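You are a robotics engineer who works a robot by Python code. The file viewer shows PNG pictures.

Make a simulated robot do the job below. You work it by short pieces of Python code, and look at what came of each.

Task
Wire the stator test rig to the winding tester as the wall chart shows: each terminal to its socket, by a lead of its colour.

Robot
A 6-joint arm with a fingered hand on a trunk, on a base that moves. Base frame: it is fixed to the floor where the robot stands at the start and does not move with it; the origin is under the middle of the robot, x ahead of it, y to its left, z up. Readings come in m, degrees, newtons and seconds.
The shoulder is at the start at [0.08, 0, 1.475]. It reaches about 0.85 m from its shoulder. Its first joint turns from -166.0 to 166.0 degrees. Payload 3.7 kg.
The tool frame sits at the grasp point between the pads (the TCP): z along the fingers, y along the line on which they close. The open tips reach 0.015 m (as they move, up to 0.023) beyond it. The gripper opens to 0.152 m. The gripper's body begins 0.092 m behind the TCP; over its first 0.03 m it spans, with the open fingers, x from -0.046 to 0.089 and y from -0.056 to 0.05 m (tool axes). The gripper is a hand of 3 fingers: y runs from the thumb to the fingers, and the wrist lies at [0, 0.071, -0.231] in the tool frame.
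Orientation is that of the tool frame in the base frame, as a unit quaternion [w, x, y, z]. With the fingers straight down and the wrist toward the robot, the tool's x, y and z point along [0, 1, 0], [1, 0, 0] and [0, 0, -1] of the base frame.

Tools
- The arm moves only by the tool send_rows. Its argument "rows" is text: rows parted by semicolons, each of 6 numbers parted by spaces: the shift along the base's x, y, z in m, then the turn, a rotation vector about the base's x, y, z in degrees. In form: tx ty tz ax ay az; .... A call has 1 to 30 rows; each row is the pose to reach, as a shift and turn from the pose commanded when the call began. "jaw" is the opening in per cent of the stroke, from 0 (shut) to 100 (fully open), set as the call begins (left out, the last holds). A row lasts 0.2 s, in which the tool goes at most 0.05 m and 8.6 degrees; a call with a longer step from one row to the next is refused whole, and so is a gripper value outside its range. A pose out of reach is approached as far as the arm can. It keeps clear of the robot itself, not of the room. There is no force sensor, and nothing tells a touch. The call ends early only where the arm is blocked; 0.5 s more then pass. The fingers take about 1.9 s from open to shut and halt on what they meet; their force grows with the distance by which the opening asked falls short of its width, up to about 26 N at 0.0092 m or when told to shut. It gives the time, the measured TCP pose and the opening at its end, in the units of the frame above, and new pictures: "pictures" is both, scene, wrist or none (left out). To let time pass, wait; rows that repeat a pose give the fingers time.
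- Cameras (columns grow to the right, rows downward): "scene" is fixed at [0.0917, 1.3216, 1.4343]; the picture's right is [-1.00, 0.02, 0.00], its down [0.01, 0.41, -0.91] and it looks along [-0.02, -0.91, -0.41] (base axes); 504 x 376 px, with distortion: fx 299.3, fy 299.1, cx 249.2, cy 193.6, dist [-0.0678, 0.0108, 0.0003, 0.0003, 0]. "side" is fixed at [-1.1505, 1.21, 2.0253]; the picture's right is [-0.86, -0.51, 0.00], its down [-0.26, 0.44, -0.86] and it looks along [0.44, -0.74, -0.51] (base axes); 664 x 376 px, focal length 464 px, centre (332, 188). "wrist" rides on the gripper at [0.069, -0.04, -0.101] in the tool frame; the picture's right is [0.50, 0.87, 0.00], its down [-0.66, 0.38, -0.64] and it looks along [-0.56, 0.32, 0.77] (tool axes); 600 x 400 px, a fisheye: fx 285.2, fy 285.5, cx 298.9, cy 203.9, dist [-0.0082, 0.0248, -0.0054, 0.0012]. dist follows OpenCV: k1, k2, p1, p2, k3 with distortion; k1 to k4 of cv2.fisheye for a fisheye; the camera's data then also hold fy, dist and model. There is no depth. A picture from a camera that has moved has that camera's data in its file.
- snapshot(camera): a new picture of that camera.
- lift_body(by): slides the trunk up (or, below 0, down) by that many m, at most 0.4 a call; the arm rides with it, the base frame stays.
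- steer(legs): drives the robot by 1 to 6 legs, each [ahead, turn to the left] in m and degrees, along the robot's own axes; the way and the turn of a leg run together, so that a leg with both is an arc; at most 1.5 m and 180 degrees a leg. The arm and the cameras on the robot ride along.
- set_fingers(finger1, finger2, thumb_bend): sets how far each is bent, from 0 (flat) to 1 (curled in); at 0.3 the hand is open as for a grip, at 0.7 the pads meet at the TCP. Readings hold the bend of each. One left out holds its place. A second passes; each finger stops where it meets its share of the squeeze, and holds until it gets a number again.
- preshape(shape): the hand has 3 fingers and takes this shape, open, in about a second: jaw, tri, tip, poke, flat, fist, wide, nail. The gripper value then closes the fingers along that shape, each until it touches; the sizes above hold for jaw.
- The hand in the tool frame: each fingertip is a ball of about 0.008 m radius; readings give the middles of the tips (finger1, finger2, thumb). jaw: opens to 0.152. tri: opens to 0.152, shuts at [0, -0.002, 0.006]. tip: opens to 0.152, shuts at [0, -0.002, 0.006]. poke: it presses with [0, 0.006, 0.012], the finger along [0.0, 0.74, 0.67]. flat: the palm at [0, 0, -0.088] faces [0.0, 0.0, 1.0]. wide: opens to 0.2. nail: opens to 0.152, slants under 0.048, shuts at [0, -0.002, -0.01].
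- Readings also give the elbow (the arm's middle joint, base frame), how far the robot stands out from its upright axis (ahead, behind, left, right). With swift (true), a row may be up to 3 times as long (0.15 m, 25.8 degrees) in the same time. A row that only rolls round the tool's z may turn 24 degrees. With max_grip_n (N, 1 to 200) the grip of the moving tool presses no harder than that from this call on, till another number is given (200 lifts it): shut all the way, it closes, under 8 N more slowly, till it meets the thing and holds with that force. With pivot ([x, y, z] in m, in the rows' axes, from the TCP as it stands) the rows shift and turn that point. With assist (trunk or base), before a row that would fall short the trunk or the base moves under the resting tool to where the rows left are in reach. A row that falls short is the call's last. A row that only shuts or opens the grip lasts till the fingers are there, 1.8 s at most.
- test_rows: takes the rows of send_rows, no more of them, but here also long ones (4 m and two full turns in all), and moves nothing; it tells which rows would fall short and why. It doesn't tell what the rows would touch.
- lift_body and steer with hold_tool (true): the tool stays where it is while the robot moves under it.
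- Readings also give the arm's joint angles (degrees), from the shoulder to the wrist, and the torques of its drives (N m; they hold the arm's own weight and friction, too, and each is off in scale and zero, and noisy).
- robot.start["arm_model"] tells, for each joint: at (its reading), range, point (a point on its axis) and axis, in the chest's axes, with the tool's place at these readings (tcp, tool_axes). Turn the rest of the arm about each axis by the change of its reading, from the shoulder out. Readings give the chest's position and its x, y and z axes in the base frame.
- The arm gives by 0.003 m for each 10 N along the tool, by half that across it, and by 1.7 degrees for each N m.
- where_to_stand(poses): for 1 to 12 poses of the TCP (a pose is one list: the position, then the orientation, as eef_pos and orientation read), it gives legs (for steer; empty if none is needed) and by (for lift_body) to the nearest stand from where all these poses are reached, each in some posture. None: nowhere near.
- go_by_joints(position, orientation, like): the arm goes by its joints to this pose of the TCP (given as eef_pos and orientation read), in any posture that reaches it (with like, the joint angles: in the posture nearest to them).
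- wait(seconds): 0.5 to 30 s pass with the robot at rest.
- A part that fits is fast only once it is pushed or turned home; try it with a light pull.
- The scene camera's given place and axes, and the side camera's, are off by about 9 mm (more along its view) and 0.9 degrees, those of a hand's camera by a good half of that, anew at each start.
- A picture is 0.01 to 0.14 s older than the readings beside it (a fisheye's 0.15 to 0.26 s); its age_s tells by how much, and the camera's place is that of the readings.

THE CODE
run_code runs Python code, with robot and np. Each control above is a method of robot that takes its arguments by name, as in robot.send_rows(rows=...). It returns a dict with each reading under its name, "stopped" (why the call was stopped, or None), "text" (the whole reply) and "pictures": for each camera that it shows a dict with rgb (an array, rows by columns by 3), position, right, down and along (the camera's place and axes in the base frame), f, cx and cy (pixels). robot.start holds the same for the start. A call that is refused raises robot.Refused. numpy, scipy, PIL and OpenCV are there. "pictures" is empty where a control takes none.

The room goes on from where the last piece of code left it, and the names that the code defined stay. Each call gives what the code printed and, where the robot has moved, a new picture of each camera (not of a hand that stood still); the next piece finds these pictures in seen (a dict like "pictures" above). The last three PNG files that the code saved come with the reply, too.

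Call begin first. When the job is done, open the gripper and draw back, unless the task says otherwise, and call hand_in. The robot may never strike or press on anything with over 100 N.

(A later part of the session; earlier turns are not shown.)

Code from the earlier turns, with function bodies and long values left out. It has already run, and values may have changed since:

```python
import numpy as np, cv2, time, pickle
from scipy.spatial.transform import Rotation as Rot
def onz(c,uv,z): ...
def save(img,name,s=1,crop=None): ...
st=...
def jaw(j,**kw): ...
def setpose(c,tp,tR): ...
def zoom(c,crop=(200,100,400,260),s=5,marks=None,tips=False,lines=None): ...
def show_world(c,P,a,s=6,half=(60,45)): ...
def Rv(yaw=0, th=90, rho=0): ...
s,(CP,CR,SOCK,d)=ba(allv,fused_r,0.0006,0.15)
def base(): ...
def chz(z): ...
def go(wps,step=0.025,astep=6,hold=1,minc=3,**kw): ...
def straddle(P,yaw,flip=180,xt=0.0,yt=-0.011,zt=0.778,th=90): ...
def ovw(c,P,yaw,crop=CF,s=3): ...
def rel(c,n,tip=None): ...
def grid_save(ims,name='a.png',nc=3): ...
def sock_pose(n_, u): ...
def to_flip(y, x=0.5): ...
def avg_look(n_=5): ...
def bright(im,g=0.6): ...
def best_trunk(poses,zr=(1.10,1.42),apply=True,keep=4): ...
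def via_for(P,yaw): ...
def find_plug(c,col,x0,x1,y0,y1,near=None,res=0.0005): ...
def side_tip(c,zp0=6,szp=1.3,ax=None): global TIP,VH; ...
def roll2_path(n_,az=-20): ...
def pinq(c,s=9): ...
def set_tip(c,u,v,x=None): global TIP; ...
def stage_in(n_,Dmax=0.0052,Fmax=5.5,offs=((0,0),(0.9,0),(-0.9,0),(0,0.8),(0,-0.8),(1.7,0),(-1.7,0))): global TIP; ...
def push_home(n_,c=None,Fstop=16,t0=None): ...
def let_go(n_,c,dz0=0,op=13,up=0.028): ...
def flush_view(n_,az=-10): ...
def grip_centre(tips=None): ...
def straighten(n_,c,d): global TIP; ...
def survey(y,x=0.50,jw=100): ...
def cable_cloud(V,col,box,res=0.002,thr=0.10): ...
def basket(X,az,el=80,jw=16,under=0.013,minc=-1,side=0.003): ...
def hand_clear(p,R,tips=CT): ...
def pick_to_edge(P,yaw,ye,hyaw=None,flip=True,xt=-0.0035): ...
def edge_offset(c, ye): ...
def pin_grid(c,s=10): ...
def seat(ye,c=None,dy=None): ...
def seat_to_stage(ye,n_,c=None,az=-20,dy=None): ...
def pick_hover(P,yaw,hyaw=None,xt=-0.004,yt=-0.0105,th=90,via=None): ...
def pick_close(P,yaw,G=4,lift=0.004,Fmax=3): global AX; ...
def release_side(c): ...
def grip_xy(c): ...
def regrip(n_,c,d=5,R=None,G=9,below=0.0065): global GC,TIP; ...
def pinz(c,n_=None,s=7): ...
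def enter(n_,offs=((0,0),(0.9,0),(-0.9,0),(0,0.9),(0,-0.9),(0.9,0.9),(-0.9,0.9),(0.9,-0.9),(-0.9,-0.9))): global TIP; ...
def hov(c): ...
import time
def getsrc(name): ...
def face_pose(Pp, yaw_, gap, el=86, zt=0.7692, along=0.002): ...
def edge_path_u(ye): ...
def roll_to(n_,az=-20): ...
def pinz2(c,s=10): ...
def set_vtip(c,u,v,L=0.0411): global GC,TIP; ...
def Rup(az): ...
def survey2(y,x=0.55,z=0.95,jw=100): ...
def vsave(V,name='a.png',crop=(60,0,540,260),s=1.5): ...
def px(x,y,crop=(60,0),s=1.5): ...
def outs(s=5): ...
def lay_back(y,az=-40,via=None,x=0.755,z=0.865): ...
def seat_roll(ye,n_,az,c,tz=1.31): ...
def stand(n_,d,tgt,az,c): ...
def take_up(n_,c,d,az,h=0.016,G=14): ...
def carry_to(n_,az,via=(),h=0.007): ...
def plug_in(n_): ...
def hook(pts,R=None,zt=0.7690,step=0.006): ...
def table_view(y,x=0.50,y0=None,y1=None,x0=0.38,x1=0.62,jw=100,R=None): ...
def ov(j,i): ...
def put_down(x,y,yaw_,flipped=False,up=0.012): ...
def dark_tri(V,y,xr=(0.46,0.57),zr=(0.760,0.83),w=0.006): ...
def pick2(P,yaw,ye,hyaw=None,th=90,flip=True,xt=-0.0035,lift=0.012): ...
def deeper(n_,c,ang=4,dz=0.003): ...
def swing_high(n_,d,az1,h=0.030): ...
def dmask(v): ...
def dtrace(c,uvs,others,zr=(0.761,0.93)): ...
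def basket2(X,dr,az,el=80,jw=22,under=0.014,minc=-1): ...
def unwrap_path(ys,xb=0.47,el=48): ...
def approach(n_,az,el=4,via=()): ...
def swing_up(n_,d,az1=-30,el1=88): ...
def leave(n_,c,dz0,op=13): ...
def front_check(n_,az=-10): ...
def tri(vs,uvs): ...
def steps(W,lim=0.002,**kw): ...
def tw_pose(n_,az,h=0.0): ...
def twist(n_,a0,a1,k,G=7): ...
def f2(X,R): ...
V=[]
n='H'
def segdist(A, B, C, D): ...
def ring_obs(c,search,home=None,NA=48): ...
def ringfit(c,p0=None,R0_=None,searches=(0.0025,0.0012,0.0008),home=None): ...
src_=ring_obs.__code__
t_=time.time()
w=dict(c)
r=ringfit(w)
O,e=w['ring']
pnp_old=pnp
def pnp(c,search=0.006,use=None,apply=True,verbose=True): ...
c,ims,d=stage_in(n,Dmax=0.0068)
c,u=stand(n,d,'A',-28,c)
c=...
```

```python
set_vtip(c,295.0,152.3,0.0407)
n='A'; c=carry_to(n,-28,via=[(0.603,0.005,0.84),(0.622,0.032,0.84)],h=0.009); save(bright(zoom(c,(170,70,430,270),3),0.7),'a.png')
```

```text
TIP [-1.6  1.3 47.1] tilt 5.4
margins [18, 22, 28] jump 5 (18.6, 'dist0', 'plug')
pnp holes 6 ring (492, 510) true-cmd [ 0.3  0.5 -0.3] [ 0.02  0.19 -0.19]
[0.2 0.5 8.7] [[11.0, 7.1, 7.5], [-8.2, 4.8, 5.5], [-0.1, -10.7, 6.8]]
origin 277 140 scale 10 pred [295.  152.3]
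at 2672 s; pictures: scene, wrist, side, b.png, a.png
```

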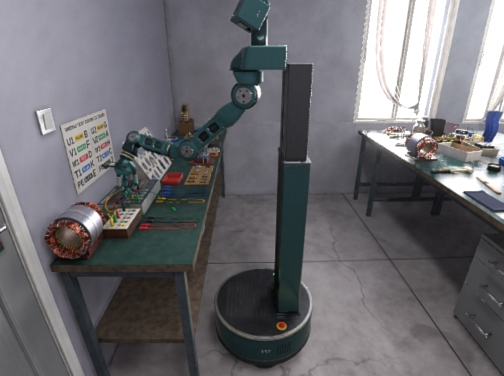

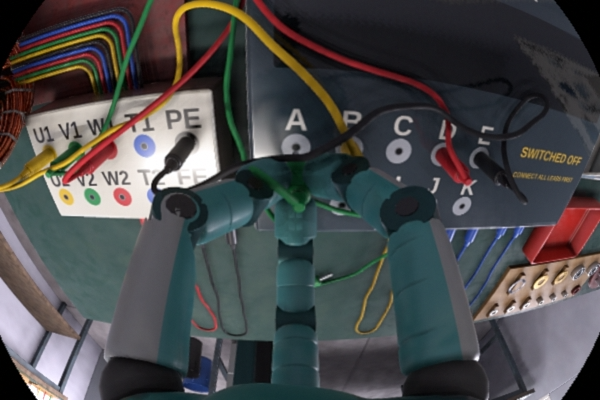

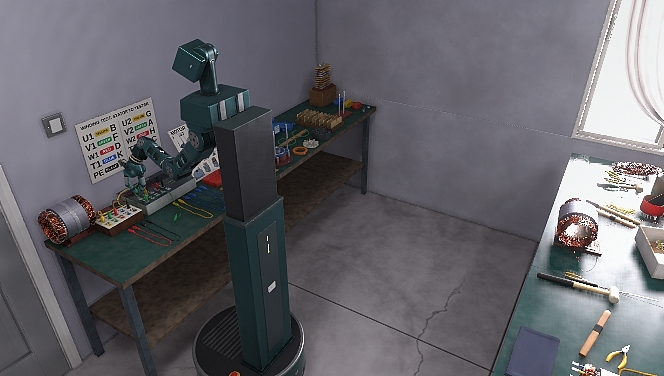

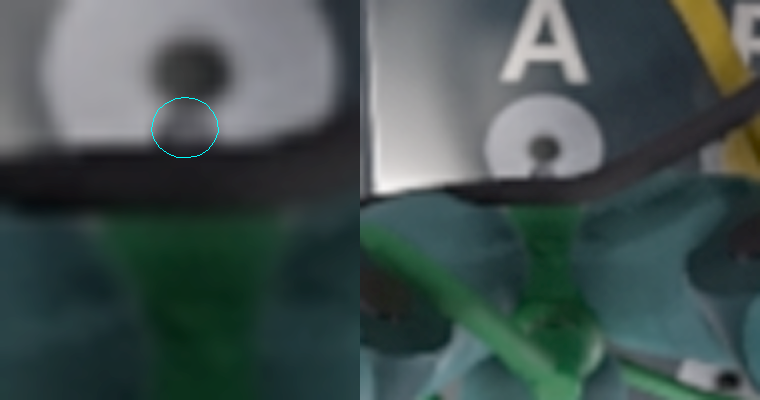

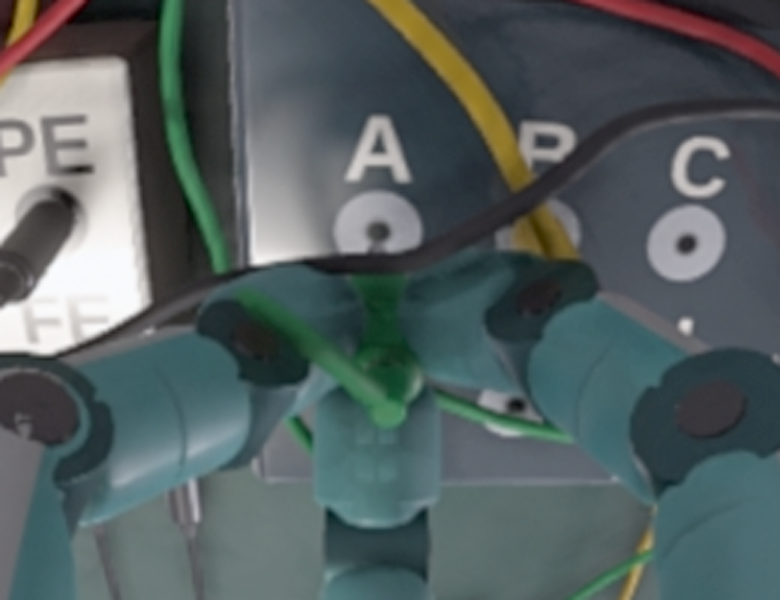

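```python
c,dz0=plug_in(n)
```

```text
servo 2 [0.4 0.3 2.1]
(0, 0) -0.4:1N 1.7:1N 3.6:2N 5.4:2N
start [-0.2 -0.4 -5.4] dev [ 1.  -0.1  0.3] F [0.1 0.1 1.5] 
5.4:0N 7.1:6N 11.3:4N 12.8:6N 13.6:8N 14.5:11N 15.7:13N 19.9:11N 20.2:14N 20.5:17N lat [0.9 0.3] [[10.5, 6.1, 7.3], [-8.2, 4.7, 5.8], [0.8, -10.6, 6.1]]
at 2692 s; pictures: scene, wrist, side, a.png
```

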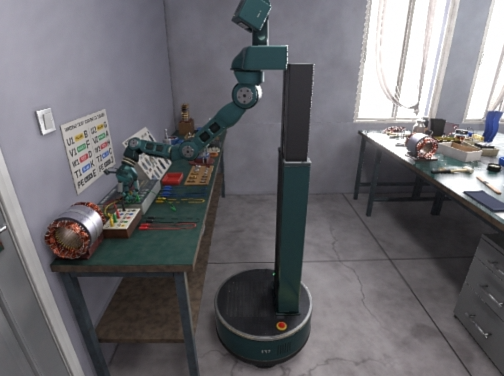

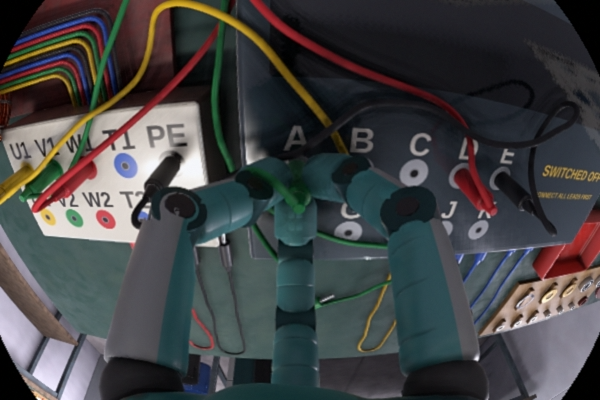

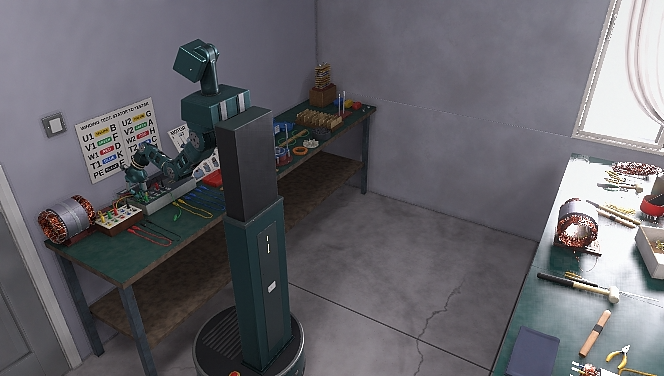

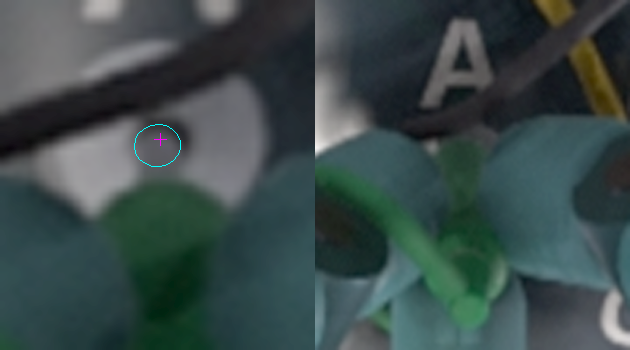

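```python
c=leave(n,c,dz0,op=10)
```

```text
at 2699 s; pictures: scene, wrist, side, a.png
```

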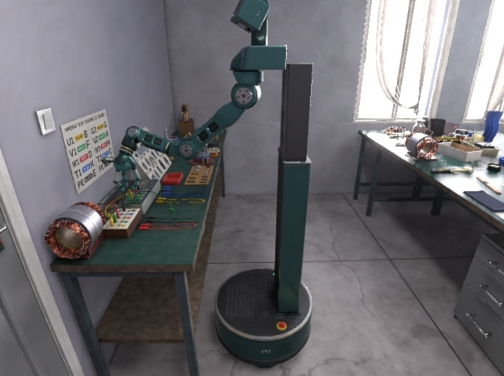

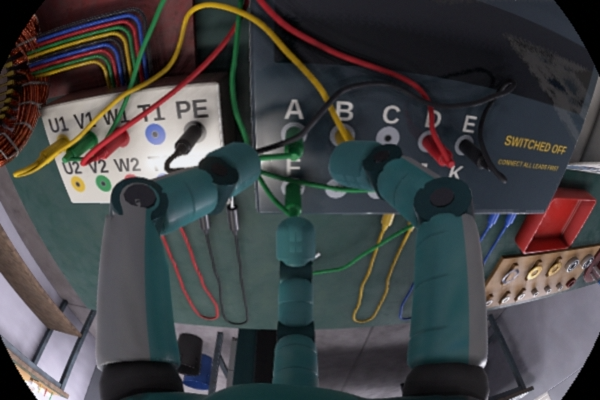

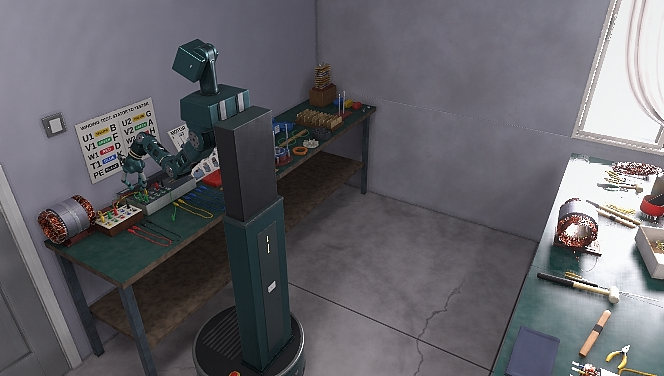

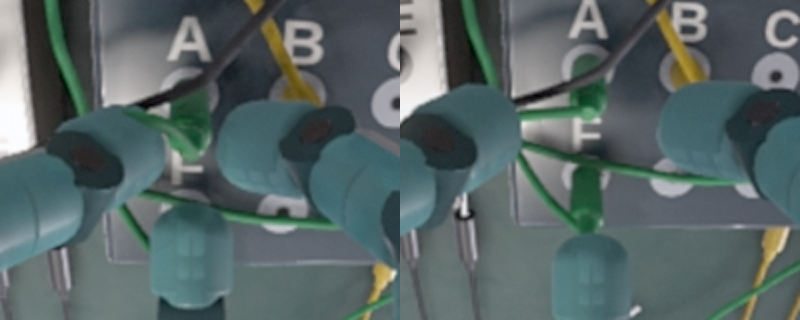

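```python
X=SOCK[n]; go([(st.p+[-0.02,0,0.025],st.R)],step=0.015); jaw(70)
go([(X+[-0.05,-0.01,0.12],Rv(-25,58)),(X+[-0.075,-0.05,0.085],Rv(0,28))],step=0.025,astep=7,minc=0)
c=avg_look(2); pnp(c); save(bright(show_world(c,*sock_pose(n,(18.6,0,0)),s=5,half=(45,45)),0.65),'b.png')
c=table_view(0.0,x=0.50,x0=0.34,x1=0.66)
```

```text
pnp holes 7 ring (597, 606) true-cmd [ 0.7 -0.  -0.4] [ 0.21  0.11 -0.2 ]
pnp holes 3 ring (411, 420) true-cmd [ 0.8  0.7 -0.1] [ 0.13 -0.03 -0.22]
at 2707 s; pictures: scene, wrist, side, b.png, a.png
```

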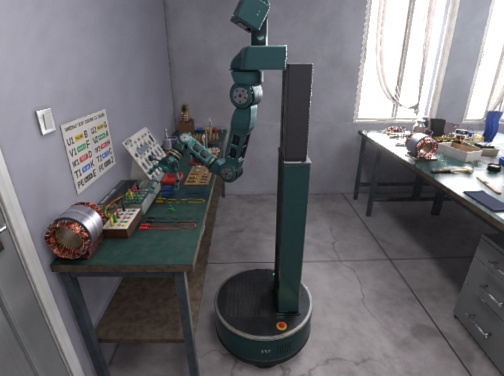

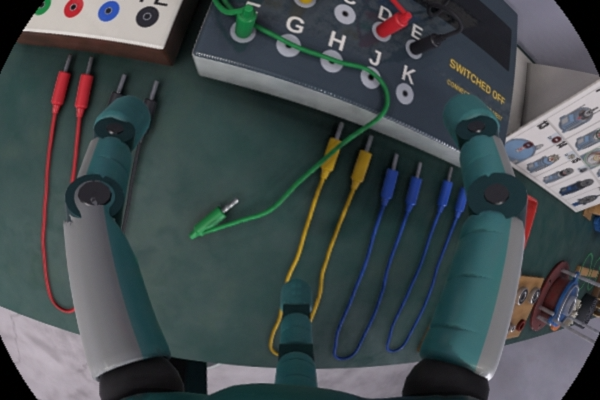

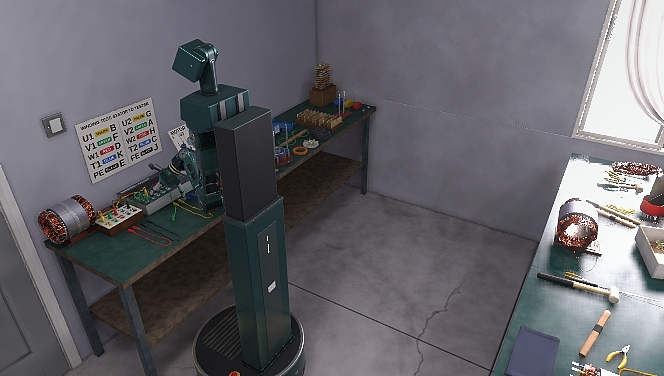

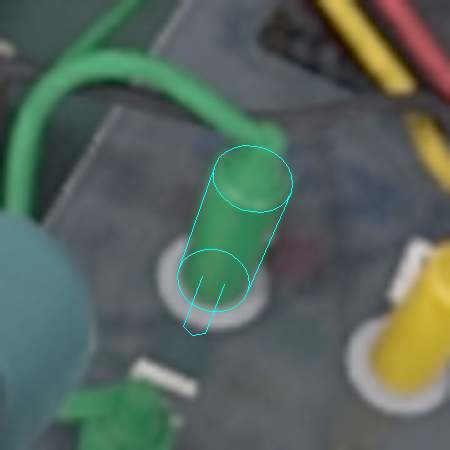

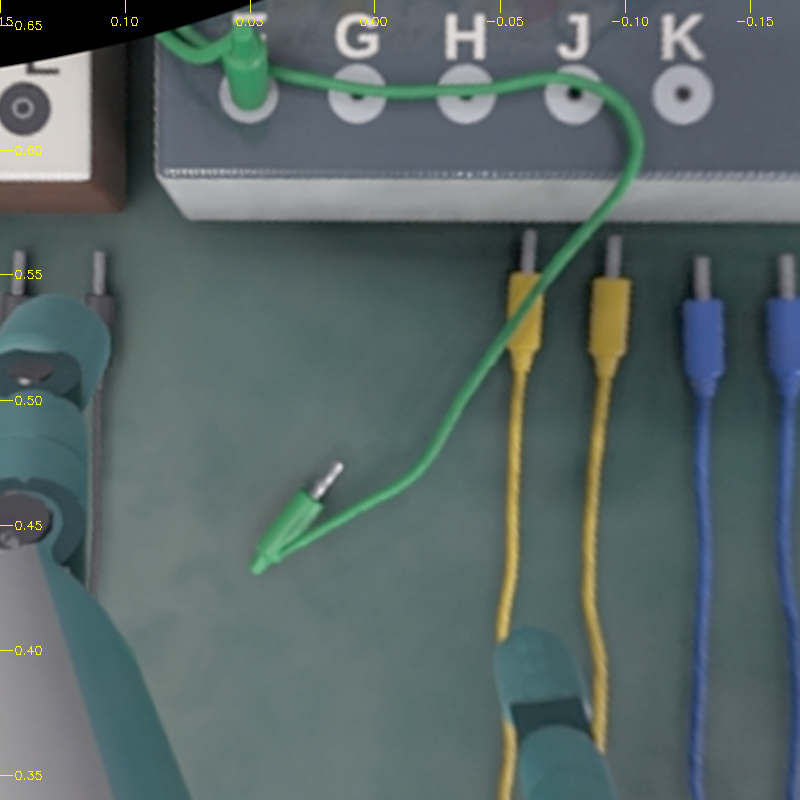

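```python
hook([(0.494,-0.008),(0.45,-0.014),(0.415,-0.014),(0.385,-0.008)],R=Rv(-35,70))
c=table_view(0.0,x=0.48,x0=0.34,x1=0.64)
```

```text
[(8.7, 'dist1', 'table')]
pnp holes 0 ring None true-cmd [ 0.1 -0.5  0.1] [0.05 0.14 0.1 ]
pnp holes 4 ring (273, 274) true-cmd [-0.1  0.5  0.4] [ 0.02 -0.17 -0.24]
at 2728 s; pictures: scene, wrist, side, b.png, a.png
```

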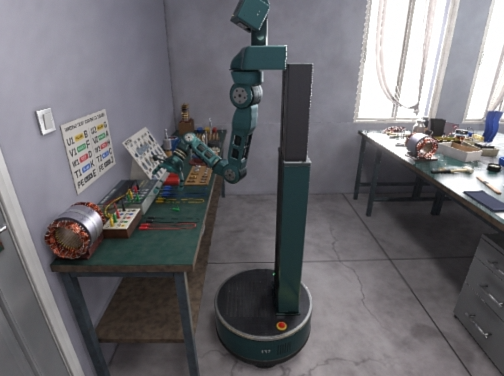

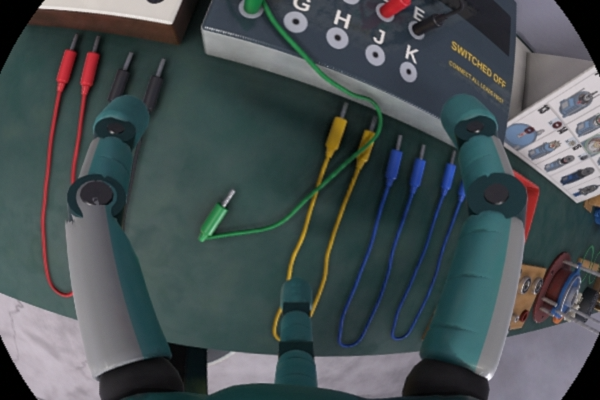

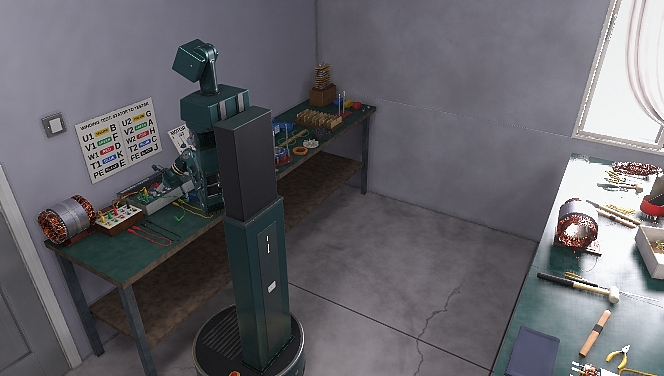

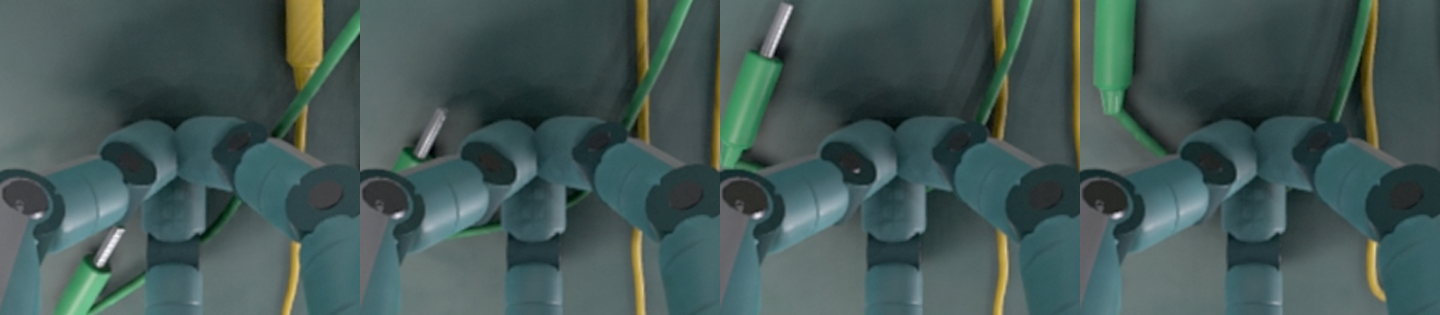

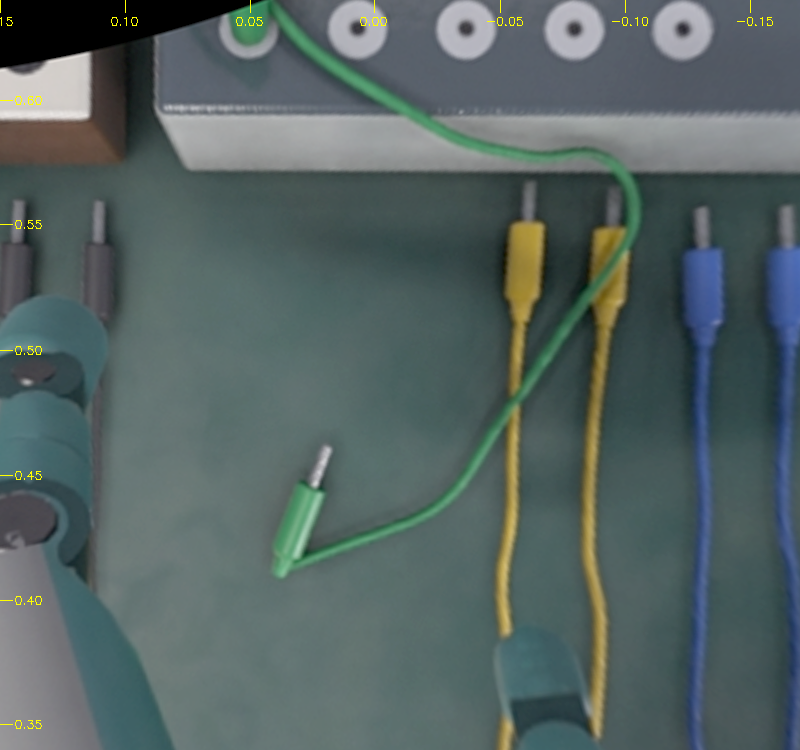

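```python
import inspect, types, time
fs=[k for k,v in globals().items() if isinstance(v,types.FunctionType)]
print(fs)
for n in ['table_view','find_plug','pick2','seat_roll','seat','stage_in','stand','take_up','carry_to','plug_in','leave']:
    try:
        print(getsrc(n))
    except Exception as e:
        print(n,'ERR',e)
```

```text
['save', 'least_squares', 'nrm', 'q2R', 'R2q', 'rv', 'Rz', 'Ry', 'Rx', 'camR', 'proj_c', 'proj', 'ray_c', 'ray', 'onz', 'tri', 'S', 'D', 'fk', 'chest', 'meas', 'upd', 'show', 'rows_for', 'interp', 'send_path', 'move', 'test', 'snap', 'ik', 'jaw', 'ik_all', 'margin', 'CH', 'jpath', 'goj', 'ika', 'ikbest', 'zs', 'pathmargin', 'ortho', 'find_sock', 'grid', 'detect', 'ba', 'fn', 'fused', 'setpose', 'look', 'tproj', 'zoom', 'fing', 'tray', 'onplane_t', 'ulz', 'Rpick', 'trunk', 'sync', 'minimize', 'map_coordinates', 'sil', 'prep', 'edge_score', 'outline', 'adir', 'fit_table', 'show_world', 'jac', 'tau', 'force', 'tips_ulz', 'tips_w', 'Gt', 'pick_pose', 'z4', 'dof', 'ppose', 'hand_pose', 'fing_caps', 'hidden', 'fit_hand', 'show_hand', 'tip_t', 'Rroll', 'Rins', 'chain', 'check', 'go', 'guess', 'zz', 'Rv', 'tips_t', 'vpose', 'fit_dims', 'fused_r', 'fith', 'low_pose', 'sil2', 'tipdist', 'fit3', 'rep', 'base', 'shift_base', 'pnp', 'npose', 'best', 'chz', 'sdf', 'hand_pts', 'clearance', 'ring', 'boxl', 'dense', 'straddle', 'refit', 'ovw', 'tip_pose', 'tipw', 'rel', 'grid_save', 'goto_rel', 'tavg', 'about', 'arc', 'run', 'stage_pose', 'zp', 'stat', 'sock_pose', 'fit_sock', 'ovs', 'over', 'to_flip', 'Rf', 'cmask', 'depth_of', 'setf', 'st2', 'touch_down', 'at2', 'rebase', 'pick_hover', 'pick_close', 'opx', 'px', 'from_flip', 'fit_prior', 'side_tip', 'ovh', 'see', 'servo', 'stage_in', 'fn_', 'avg_look', 'circ', 'bright', 'zb', 'outside', 'push_in', 'pull_release',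 'pick_margins', 'best_trunk', 'pick_trunk', 'via_for', 'roll_path', 'path_report', 'edge_pose', 'track', 'edge_path', 'edge_rel', 'edge_line', 'roll2_path', 'pin_lines', 'zq', 'release_side', 'swing_up', 'go_best', 'ins_trunk', 'regrip', 'lift_out', 'pinz', 'goto_sock', 'ringo', 'cyl_y', 'scan_az', 'at_tips', 'resync', 'trace', 'cable_pose', 'find_plug', 'nudge', 'XE', 'edge_ov', 'seat', 'do_pick', '_sil', 'pinq', 'set_tip', 'push_home', 'let_go', 'flush_view', 'grip_centre', 'straighten', 'survey', 'cable_cloud', 'basket', 'hand_clear', 'pick_to_edge', 'edge_offset', 'pin_grid', 'seat_to_stage', 'grip_xy', 'enter', 'hov', 'getsrc', 'face_pose', 'edge_path_u', 'roll_to', 'pinz2', 'set_vtip', 'Rup', 'survey2', 'vsave', 'outs', 'lay_back', 'seat_roll', 'stand', 'take_up', 'carry_to', 'plug_in', 'hook', 'table_view', 'ov', 'pick2', 'put_down', 'dark_tri', 'deeper', 'swing_high', 'dmask', 'dtrace', 'basket2', 'unwrap_path', 'approach', 'leave', 'front_check', 'steps', 'tw_pose', 'twist', 'f2', 'segdist', 'ring_obs', 'ringfit', 'sel', 'pnp_old']
None
('h51.py', "def find_plug(c,col,x0,x1,y0,y1,near=None,res=0.0005):\n    o=ortho(c,x0,x1,y0,y1,ZP,res); m=cmask(dict(rgb=o),col); best=[]\n    m=cv2.GaussianBlur(m,(0,0),1); k=int(0.022/res); yy,xx=np.mgrid[-k:k+1,-k:k+1]*res\n    for yaw in range(-180,180,6):\n        a=adir(yaw); u=-yy*a[0]-xx*a[1]; v=yy*a[1]-xx*a[0]\n        ins=(np.abs(u)<0.0135)&(np.abs(v)<0.005); out=((np.abs(u)<0.0135)&(np.abs(v)>0.0072)&(np.abs(v)<0.0095))|((u>0.0165)&(u<0.021)&(np.abs(v)<0.005))\n        K=(ins/ins.sum()-0.9*out/out.sum()).astype(np.float32); s=cv2.filter2D(m,-1,K)\n        if near is not None:\n            I,J=np.mgrid[:s.shape[0],:s.shape[1]]; s=s*(np.hypot(x1-I*res-near[0],y1-J*res-near[1])<near[2])\n        i,j=np.unravel_index(np.argmax(s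),s.shape); best.append((float(s[i,j]),x1-i*res,y1-j*res,yaw))\n    b=max(best); P,yaw,s_=fit_table([c],b[1],b[2],b[3],z=ZP); print('found',P.round(4),'yaw %.1f'%yaw,'scores %.2f %.2f'%(b[0],s_)); return P,yaw\n\n")
None
None
('h61.py', "def seat(ye,c=None,dy=None):\n    if dy is None:\n        c=c or look(); o=edge_offset(c,ye); e=(edge_rel(c,ye)[0]+8.3)/1000; dy=float(np.clip(0.7*o+e,-0.003,0.003)); print('edge offset %.1f rel %.1f'%(o*1000,e*1000))\n    def ep(z):\n        p,R=edge_pose(ye,z); return p+R[:,1]*dy,R\n    p,R=ep(0.0145); move(p,R,step=0.004,hold=1); t0=tavg(2)[0]\n    for z in (0.0095,0.0078,0.006,0.0043,0.0025):\n        p,R=ep(z); move(p,R,step=0.002,hold=2,**PUSH); F=R.T@force(t0)\n        if F[2]<-3.3: break\n    c=look(); zc=z-F[2]/1950; print('contact at %.1f'%(zc*1000),'Ft',F.round(1),tips_t()); ims=[edge_ov(c,ye)]\n    if F[2]>-3.3: print('no contact felt'); return c,ims,False\n    p,R=ep(zc-0.0044); move(p,R,hold=1,**PUSH); fing(thumb_bend=0.630)\n    jaw(0,max_grip_n=12); jaw(0); move(st.p-R[:,2]*0.012,step=0.004,hold=1); c=look(); print(tips_t()); ims.append(edge_ov(c,ye))\n    ok=c['tips'][2,1]<-0.0185; print('SEATED' if ok else 'SEAT DOUBTFUL'); return c,ims,ok\n")
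('h63.py', "def stage_in(n_,Dmax=0.0052,Fmax=5.5,offs=((0,0),(0.9,0),(-0.9,0),(0,0.8),(0,-0.8),(1.7,0),(-1.7,0))):\n    global TIP\n    T0=TIP.copy(); ims=[]; t0=None\n    hr=nrm(np.r_[0,(T0-CP)[1:]]); sd=np.cross([1,0,0],hr)\n    for o in offs:\n        TIP=T0-(hr*o[0]+sd*o[1])/1000\n        c=servo(n_,[0,0,0.0012],tol=0.0003,it=5)\n        if t0 is None: t0=tavg(2)[0]\n        blocked=False; dz0=(c['fp']-c['cp'])[2]\n        for k in range(8):\n            r_=rel(c,n_)/1000; g=0.6 if r_[2]>0 else 0\n            move(st.p+[-r_[0]*g,-r_[1]*g,-0.0018],hold=1,**PUSH); c,F=see(n_,'dn',t0); d=-rel(c,n_)[2]/1000\n            if d<0.0028 and F[2]>2.5 and (c['fp']-c['cp'])[2]-dz0>0.001: blocked=True; break\n            if F[2]>Fmax or d>Dmax: break\n        ims.append(zq(c,n_))\n        st.Fz=F[2]\n        if not blocked and F[2]<2.5 and d<Dmax: raise RuntimeError('arm does not follow')\n        if not blocked: print('STAGED',o,'depth %.1f'%(d*1000),tips_t()); return c,ims,d\n        move(st.p+[0,0,d+0.001+(c['fp']-c['cp'])[2]-dz0],hold=1,**PUSH)\n    raise RuntimeError('not staged')\n\n")
None
None
None
None
None
at 2728 s; pictures: none, as the robot has not moved
```

```python
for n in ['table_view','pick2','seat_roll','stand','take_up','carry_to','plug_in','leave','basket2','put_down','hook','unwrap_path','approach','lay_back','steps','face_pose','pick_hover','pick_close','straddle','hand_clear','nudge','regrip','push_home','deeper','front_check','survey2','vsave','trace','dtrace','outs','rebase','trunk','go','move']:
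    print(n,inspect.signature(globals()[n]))
c=table_view(0.03,x=0.48)
```

```text
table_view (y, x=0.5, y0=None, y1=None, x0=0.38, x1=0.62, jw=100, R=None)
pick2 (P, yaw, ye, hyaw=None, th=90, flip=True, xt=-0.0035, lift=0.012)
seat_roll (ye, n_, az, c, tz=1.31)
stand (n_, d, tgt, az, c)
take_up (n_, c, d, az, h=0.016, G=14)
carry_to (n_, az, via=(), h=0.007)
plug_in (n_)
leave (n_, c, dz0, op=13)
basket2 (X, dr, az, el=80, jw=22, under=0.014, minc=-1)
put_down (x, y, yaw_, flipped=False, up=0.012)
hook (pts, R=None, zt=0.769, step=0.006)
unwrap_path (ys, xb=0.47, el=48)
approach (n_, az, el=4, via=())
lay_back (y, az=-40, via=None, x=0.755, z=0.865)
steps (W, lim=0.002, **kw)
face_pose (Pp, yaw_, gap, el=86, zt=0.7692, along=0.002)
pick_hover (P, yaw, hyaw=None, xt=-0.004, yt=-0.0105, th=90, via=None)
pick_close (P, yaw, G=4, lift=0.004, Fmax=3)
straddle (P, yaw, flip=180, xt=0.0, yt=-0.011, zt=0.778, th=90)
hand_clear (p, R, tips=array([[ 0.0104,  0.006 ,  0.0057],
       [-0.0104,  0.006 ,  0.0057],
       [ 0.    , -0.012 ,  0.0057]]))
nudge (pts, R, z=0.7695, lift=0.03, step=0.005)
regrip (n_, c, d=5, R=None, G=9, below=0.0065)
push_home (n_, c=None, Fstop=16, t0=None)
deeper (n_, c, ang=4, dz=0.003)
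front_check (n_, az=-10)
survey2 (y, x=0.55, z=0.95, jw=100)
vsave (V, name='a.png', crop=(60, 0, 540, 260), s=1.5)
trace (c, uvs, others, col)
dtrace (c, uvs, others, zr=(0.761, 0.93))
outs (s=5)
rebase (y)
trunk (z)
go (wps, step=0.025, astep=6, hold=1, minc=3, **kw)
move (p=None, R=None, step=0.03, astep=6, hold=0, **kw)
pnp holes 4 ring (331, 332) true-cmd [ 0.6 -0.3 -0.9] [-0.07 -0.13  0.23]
at 2729 s; pictures: scene, wrist, side, a.png
```

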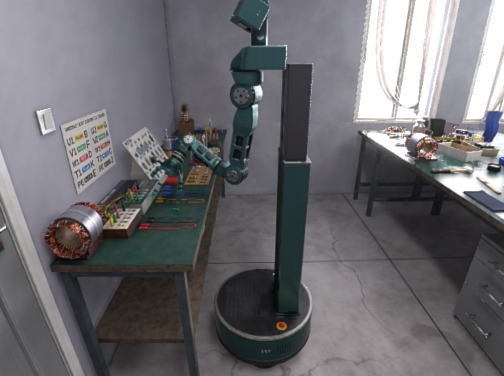

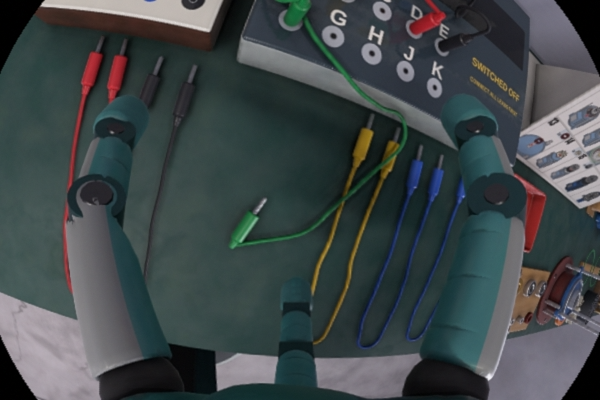

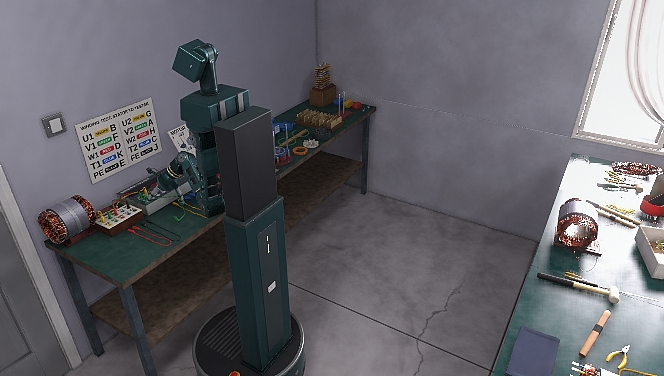

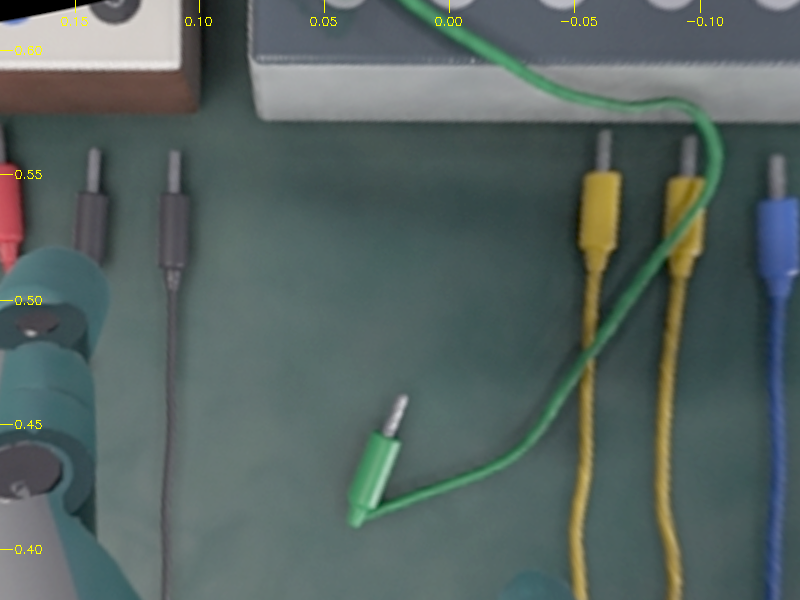

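```python
import glob,os
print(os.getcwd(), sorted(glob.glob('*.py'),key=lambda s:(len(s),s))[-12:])
for n in ['straddle','pick_hover','pick_close','edge_pose','edge_path','Rf','Rv','Rpick','nudge','hand_clear','go','move','jaw','fing','release_side','swing_up','regrip','push_home','set_tip','servo']:
    r=getsrc(n)
    print(r[1] if r else (n,None))
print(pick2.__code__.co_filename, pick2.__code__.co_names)
```

```text
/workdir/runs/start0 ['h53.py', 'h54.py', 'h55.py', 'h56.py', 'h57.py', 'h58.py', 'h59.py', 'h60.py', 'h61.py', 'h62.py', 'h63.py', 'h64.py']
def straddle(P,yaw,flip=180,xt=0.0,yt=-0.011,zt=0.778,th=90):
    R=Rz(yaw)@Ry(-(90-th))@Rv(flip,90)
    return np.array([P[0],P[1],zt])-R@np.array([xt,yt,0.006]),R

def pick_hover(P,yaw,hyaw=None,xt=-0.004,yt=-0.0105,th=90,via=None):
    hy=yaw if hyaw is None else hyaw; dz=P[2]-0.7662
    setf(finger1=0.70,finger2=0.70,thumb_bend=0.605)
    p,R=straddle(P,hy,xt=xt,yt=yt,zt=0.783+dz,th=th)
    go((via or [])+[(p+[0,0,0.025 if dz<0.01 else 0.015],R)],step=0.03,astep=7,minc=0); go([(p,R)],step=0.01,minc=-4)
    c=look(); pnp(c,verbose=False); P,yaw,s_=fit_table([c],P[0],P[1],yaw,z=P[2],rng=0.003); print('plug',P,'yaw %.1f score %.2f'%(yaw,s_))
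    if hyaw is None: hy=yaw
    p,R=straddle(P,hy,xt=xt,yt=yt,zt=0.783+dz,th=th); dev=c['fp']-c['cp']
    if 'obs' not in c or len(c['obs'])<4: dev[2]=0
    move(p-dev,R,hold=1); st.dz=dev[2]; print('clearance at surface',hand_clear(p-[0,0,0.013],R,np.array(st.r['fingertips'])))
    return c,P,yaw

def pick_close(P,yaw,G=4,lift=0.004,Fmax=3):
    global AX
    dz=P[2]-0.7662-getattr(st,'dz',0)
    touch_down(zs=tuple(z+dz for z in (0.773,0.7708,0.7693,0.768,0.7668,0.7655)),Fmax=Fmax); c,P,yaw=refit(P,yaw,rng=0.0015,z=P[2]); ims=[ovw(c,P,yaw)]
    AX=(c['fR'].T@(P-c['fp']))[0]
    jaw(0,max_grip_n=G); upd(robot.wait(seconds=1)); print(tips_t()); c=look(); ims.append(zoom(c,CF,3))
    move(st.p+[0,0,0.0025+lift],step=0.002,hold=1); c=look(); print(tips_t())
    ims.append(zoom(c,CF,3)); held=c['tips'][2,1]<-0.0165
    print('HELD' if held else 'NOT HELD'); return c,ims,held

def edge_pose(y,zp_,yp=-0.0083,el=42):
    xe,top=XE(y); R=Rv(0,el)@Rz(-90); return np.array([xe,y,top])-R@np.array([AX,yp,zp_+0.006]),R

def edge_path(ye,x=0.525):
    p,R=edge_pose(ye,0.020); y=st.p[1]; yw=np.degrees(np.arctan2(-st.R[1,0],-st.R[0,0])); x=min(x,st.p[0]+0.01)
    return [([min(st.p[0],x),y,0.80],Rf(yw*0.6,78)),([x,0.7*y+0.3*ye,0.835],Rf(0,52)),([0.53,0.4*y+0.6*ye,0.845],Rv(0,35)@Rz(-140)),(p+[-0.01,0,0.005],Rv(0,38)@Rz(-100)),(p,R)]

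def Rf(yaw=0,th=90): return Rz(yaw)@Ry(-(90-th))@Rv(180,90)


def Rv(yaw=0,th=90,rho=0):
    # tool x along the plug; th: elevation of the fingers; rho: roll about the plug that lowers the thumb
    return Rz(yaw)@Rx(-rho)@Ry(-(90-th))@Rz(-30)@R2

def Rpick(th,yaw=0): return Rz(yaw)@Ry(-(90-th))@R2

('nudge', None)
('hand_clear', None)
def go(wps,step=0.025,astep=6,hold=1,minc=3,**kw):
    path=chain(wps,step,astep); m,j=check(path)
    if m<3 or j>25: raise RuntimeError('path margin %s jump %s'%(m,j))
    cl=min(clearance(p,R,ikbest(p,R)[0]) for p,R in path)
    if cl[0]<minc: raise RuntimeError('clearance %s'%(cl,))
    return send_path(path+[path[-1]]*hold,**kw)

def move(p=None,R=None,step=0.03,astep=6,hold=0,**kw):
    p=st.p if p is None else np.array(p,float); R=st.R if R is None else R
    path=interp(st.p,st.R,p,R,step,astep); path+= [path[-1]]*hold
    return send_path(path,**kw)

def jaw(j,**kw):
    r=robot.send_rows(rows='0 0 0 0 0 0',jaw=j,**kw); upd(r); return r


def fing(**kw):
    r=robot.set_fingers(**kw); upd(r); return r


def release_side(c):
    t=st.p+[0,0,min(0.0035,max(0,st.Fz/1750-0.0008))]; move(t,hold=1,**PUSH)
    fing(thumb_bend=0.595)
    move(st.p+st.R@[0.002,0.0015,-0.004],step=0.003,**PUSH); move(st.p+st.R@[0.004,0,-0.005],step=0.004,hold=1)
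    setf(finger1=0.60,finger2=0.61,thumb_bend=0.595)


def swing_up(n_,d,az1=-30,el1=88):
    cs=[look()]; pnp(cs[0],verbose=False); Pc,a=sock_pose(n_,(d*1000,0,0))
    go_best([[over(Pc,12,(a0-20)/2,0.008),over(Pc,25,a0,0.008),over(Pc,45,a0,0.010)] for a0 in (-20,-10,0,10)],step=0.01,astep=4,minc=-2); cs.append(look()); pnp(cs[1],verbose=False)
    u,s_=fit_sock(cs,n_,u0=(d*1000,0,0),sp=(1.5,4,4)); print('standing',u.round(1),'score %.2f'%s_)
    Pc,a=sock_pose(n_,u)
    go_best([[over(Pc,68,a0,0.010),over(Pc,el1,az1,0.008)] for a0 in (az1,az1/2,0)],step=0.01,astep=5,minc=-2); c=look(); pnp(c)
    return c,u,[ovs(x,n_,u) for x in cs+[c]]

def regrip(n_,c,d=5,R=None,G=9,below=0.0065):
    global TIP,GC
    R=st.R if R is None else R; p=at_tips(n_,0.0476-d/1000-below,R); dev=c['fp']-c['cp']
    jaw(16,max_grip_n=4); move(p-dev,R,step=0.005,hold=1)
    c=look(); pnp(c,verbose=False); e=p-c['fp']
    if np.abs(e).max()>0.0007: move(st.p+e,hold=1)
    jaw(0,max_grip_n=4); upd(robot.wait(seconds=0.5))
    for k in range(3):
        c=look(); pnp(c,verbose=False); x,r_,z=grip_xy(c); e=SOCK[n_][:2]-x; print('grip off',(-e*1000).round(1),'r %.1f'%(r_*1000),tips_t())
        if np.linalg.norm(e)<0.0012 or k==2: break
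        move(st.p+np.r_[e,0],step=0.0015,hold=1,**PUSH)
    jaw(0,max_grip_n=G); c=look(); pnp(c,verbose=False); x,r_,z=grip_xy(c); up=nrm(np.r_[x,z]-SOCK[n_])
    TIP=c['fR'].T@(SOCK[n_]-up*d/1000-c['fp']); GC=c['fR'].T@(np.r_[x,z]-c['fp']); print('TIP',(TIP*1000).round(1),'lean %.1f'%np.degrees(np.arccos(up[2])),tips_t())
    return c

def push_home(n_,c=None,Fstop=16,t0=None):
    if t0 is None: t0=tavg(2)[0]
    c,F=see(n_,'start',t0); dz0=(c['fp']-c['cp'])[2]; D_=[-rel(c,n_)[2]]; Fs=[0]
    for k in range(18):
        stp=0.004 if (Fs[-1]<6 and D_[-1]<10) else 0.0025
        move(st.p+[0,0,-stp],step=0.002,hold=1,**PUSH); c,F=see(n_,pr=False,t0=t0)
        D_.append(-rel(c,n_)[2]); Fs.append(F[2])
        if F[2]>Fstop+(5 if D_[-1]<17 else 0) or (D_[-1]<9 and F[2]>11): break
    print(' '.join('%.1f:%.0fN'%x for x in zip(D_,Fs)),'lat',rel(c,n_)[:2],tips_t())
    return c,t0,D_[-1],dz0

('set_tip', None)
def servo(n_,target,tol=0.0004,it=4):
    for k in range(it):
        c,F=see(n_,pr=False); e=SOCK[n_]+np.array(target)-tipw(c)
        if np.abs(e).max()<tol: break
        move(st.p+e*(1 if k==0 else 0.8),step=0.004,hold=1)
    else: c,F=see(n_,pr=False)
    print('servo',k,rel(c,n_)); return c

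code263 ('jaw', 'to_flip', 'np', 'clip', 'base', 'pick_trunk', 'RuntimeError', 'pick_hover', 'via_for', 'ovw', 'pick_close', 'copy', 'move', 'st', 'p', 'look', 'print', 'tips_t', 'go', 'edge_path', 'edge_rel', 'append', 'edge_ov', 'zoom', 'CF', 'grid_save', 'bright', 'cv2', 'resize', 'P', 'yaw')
at 2729 s; pictures: none, as the robot has not moved
```

```python
for n in ['to_flip','from_flip','pick_trunk','pick_margins','best_trunk','via_for','touch_down','setf','trunk','check','chain','see','refit','XE','edge_rel','edge_offset','let_go','flush_view','lift_out','over','at_tips']:
    r=getsrc(n)
    print(r[1] if r else (n,None))
P,yaw=find_plug(c,'green',0.39,0.48,-0.02,0.08,near=(0.433,0.03,0.02))
print(base(), st.p, chz())
```

```text
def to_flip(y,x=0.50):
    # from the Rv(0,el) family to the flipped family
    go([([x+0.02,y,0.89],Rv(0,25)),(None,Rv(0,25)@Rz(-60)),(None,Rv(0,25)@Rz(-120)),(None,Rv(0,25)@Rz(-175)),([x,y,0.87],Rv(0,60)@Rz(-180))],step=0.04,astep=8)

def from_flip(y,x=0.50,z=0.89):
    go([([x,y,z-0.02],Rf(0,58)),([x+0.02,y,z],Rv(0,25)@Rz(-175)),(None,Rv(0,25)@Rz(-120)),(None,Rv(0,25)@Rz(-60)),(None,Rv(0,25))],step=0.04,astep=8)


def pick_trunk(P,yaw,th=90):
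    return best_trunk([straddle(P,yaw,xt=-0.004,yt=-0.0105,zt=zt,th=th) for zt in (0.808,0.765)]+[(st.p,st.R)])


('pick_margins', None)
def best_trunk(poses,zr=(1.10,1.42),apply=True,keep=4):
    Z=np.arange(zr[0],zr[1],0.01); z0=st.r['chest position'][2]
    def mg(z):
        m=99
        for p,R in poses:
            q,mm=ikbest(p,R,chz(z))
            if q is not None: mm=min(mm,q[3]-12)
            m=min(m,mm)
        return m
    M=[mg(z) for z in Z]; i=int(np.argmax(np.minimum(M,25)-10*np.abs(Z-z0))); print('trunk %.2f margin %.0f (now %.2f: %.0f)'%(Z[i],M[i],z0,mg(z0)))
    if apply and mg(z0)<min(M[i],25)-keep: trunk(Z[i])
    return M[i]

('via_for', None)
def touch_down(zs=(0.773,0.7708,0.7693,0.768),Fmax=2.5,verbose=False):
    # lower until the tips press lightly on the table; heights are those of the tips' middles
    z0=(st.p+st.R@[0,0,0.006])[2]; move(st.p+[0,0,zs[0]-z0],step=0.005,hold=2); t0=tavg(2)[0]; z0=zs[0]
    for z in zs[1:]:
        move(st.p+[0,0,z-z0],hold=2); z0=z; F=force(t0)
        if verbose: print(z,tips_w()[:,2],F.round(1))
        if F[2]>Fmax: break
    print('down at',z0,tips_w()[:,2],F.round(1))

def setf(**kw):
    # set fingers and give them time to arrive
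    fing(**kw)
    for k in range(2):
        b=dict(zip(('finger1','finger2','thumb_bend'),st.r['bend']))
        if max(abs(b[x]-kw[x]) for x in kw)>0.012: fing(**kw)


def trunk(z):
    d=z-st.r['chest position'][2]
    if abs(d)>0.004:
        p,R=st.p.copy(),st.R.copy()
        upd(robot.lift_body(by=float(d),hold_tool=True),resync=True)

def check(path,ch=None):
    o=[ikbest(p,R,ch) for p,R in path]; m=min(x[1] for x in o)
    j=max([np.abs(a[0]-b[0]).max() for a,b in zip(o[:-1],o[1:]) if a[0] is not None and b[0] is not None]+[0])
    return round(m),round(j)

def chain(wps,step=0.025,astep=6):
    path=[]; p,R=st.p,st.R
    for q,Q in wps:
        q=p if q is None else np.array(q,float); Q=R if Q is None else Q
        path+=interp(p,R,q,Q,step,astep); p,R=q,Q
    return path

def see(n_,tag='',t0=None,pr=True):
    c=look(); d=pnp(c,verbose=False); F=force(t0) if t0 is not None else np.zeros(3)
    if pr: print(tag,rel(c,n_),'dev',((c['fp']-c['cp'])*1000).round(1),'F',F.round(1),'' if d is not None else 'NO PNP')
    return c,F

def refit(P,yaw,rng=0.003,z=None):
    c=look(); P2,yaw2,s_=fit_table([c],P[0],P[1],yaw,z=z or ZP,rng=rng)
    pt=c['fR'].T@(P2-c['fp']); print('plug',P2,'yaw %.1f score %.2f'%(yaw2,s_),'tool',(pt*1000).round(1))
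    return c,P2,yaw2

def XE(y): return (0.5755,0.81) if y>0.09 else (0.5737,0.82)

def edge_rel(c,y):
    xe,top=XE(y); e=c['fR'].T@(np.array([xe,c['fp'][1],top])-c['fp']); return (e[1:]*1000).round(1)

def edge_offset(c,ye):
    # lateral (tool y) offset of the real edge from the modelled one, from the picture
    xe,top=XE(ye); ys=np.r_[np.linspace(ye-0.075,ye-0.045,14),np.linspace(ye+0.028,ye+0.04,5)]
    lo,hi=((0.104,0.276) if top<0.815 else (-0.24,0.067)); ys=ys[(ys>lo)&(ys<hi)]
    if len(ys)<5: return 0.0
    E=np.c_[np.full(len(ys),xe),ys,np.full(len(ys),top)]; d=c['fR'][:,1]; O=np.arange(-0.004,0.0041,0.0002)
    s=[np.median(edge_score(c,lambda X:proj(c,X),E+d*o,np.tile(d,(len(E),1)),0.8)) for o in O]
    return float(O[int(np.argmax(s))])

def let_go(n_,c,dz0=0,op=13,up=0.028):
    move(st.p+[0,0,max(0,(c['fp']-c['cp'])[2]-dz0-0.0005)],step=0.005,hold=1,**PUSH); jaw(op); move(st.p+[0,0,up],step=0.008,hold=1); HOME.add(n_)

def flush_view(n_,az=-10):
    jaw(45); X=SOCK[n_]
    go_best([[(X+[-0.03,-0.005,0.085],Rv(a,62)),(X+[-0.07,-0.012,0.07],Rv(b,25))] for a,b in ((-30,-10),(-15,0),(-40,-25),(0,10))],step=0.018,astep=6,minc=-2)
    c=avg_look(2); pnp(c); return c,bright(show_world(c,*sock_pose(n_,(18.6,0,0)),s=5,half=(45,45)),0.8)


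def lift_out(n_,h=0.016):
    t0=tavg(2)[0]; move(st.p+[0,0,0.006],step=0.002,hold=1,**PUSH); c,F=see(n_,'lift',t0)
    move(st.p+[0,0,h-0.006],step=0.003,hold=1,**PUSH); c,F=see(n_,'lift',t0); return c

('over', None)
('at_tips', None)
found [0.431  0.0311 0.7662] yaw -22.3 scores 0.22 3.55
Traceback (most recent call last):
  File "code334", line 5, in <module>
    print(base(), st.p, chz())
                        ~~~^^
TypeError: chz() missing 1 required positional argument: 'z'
at 2729 s; pictures: none, as the robot has not moved
```

```python
jaw(15)
to_flip(0.03,x=0.50)
poses=[straddle(P,yaw,xt=0.002,yt=-0.0105,zt=zt) for zt in (0.808,0.767)]+[straddle([0.47,0.05,0],75,xt=0.002,yt=-0.0105,zt=0.768),straddle([0.48,0.05,0],35,xt=0.002,yt=-0.0105,zt=0.79),(st.p,st.R)]
best_trunk(poses,zr=(1.2,1.46))
c,P,yaw=pick_hover(P,yaw,xt=0.002,via=via_for(P,yaw) if False else None)
save(ovw(c,P,yaw),'a.png')
```

```text
trunk 1.45 margin 13 (now 1.30: -7)
plug [0.4321 0.031  0.7662] yaw -21.3 score 3.26
clearance at surface (12.0, 'dist0', 'table')
at 2750 s; pictures: scene, wrist, side, a.png
```

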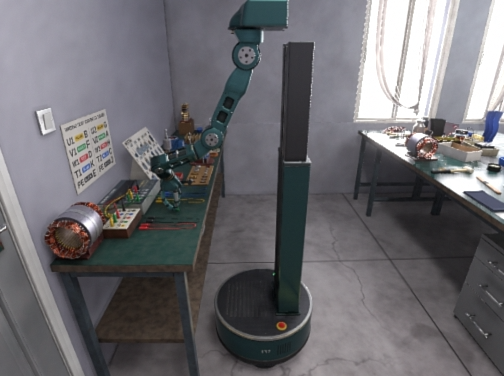

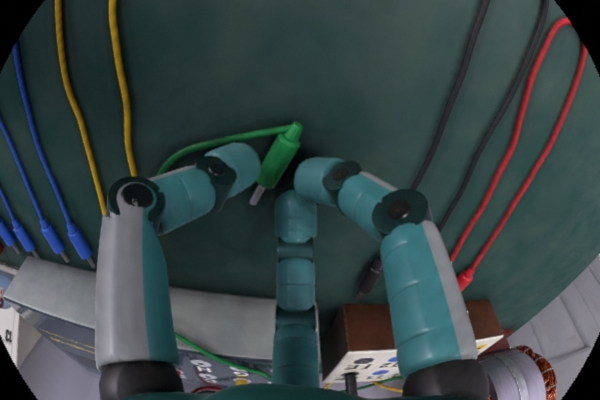

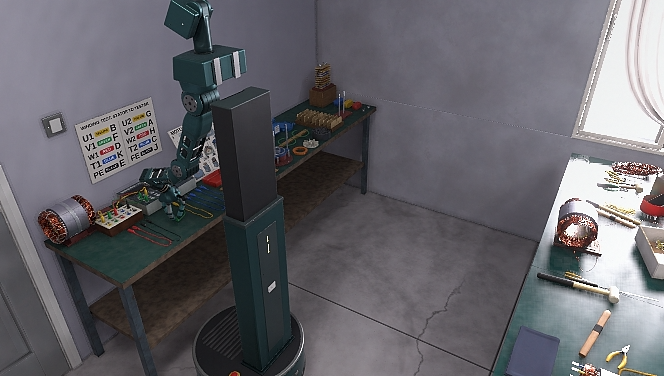

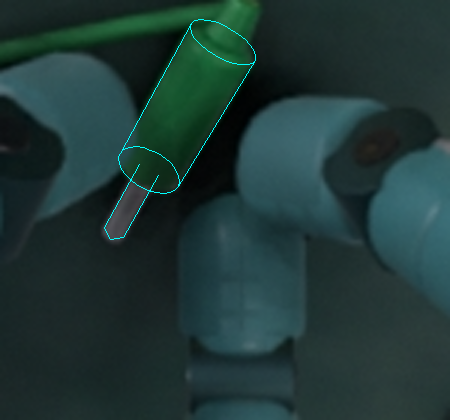

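```python
c,ims,held=pick_close(P,yaw,G=4,lift=0.0005)
print(st.p, (c['fp']-c['cp'])*1000)
grid_save(ims,'a.png') if False else save(np.hstack([cv2.resize(i,(450,420)) for i in ims]),'a.png')
```

```text
down at 0.7681525771784897 [0.7706 0.7706 0.7711] [-0.6 -0.6  5. ]
plug [0.4307 0.0306 0.7662] yaw -20.7 score 3.19 tool [  2.7 -10.    9. ]
[[6.0, 2.6, 6.4], [-5.5, 3.8, 8.2], [0.7, -20.1, 6.3]]
[[6.0, 2.6, 6.4], [-5.5, 3.8, 8.2], [0.7, -20.1, 6.3]]
HELD
[0.4366 0.0392 0.7772] [ 0.4947 -0.4024  0.4337]
at 2758 s; pictures: scene, wrist, side, a.png
```

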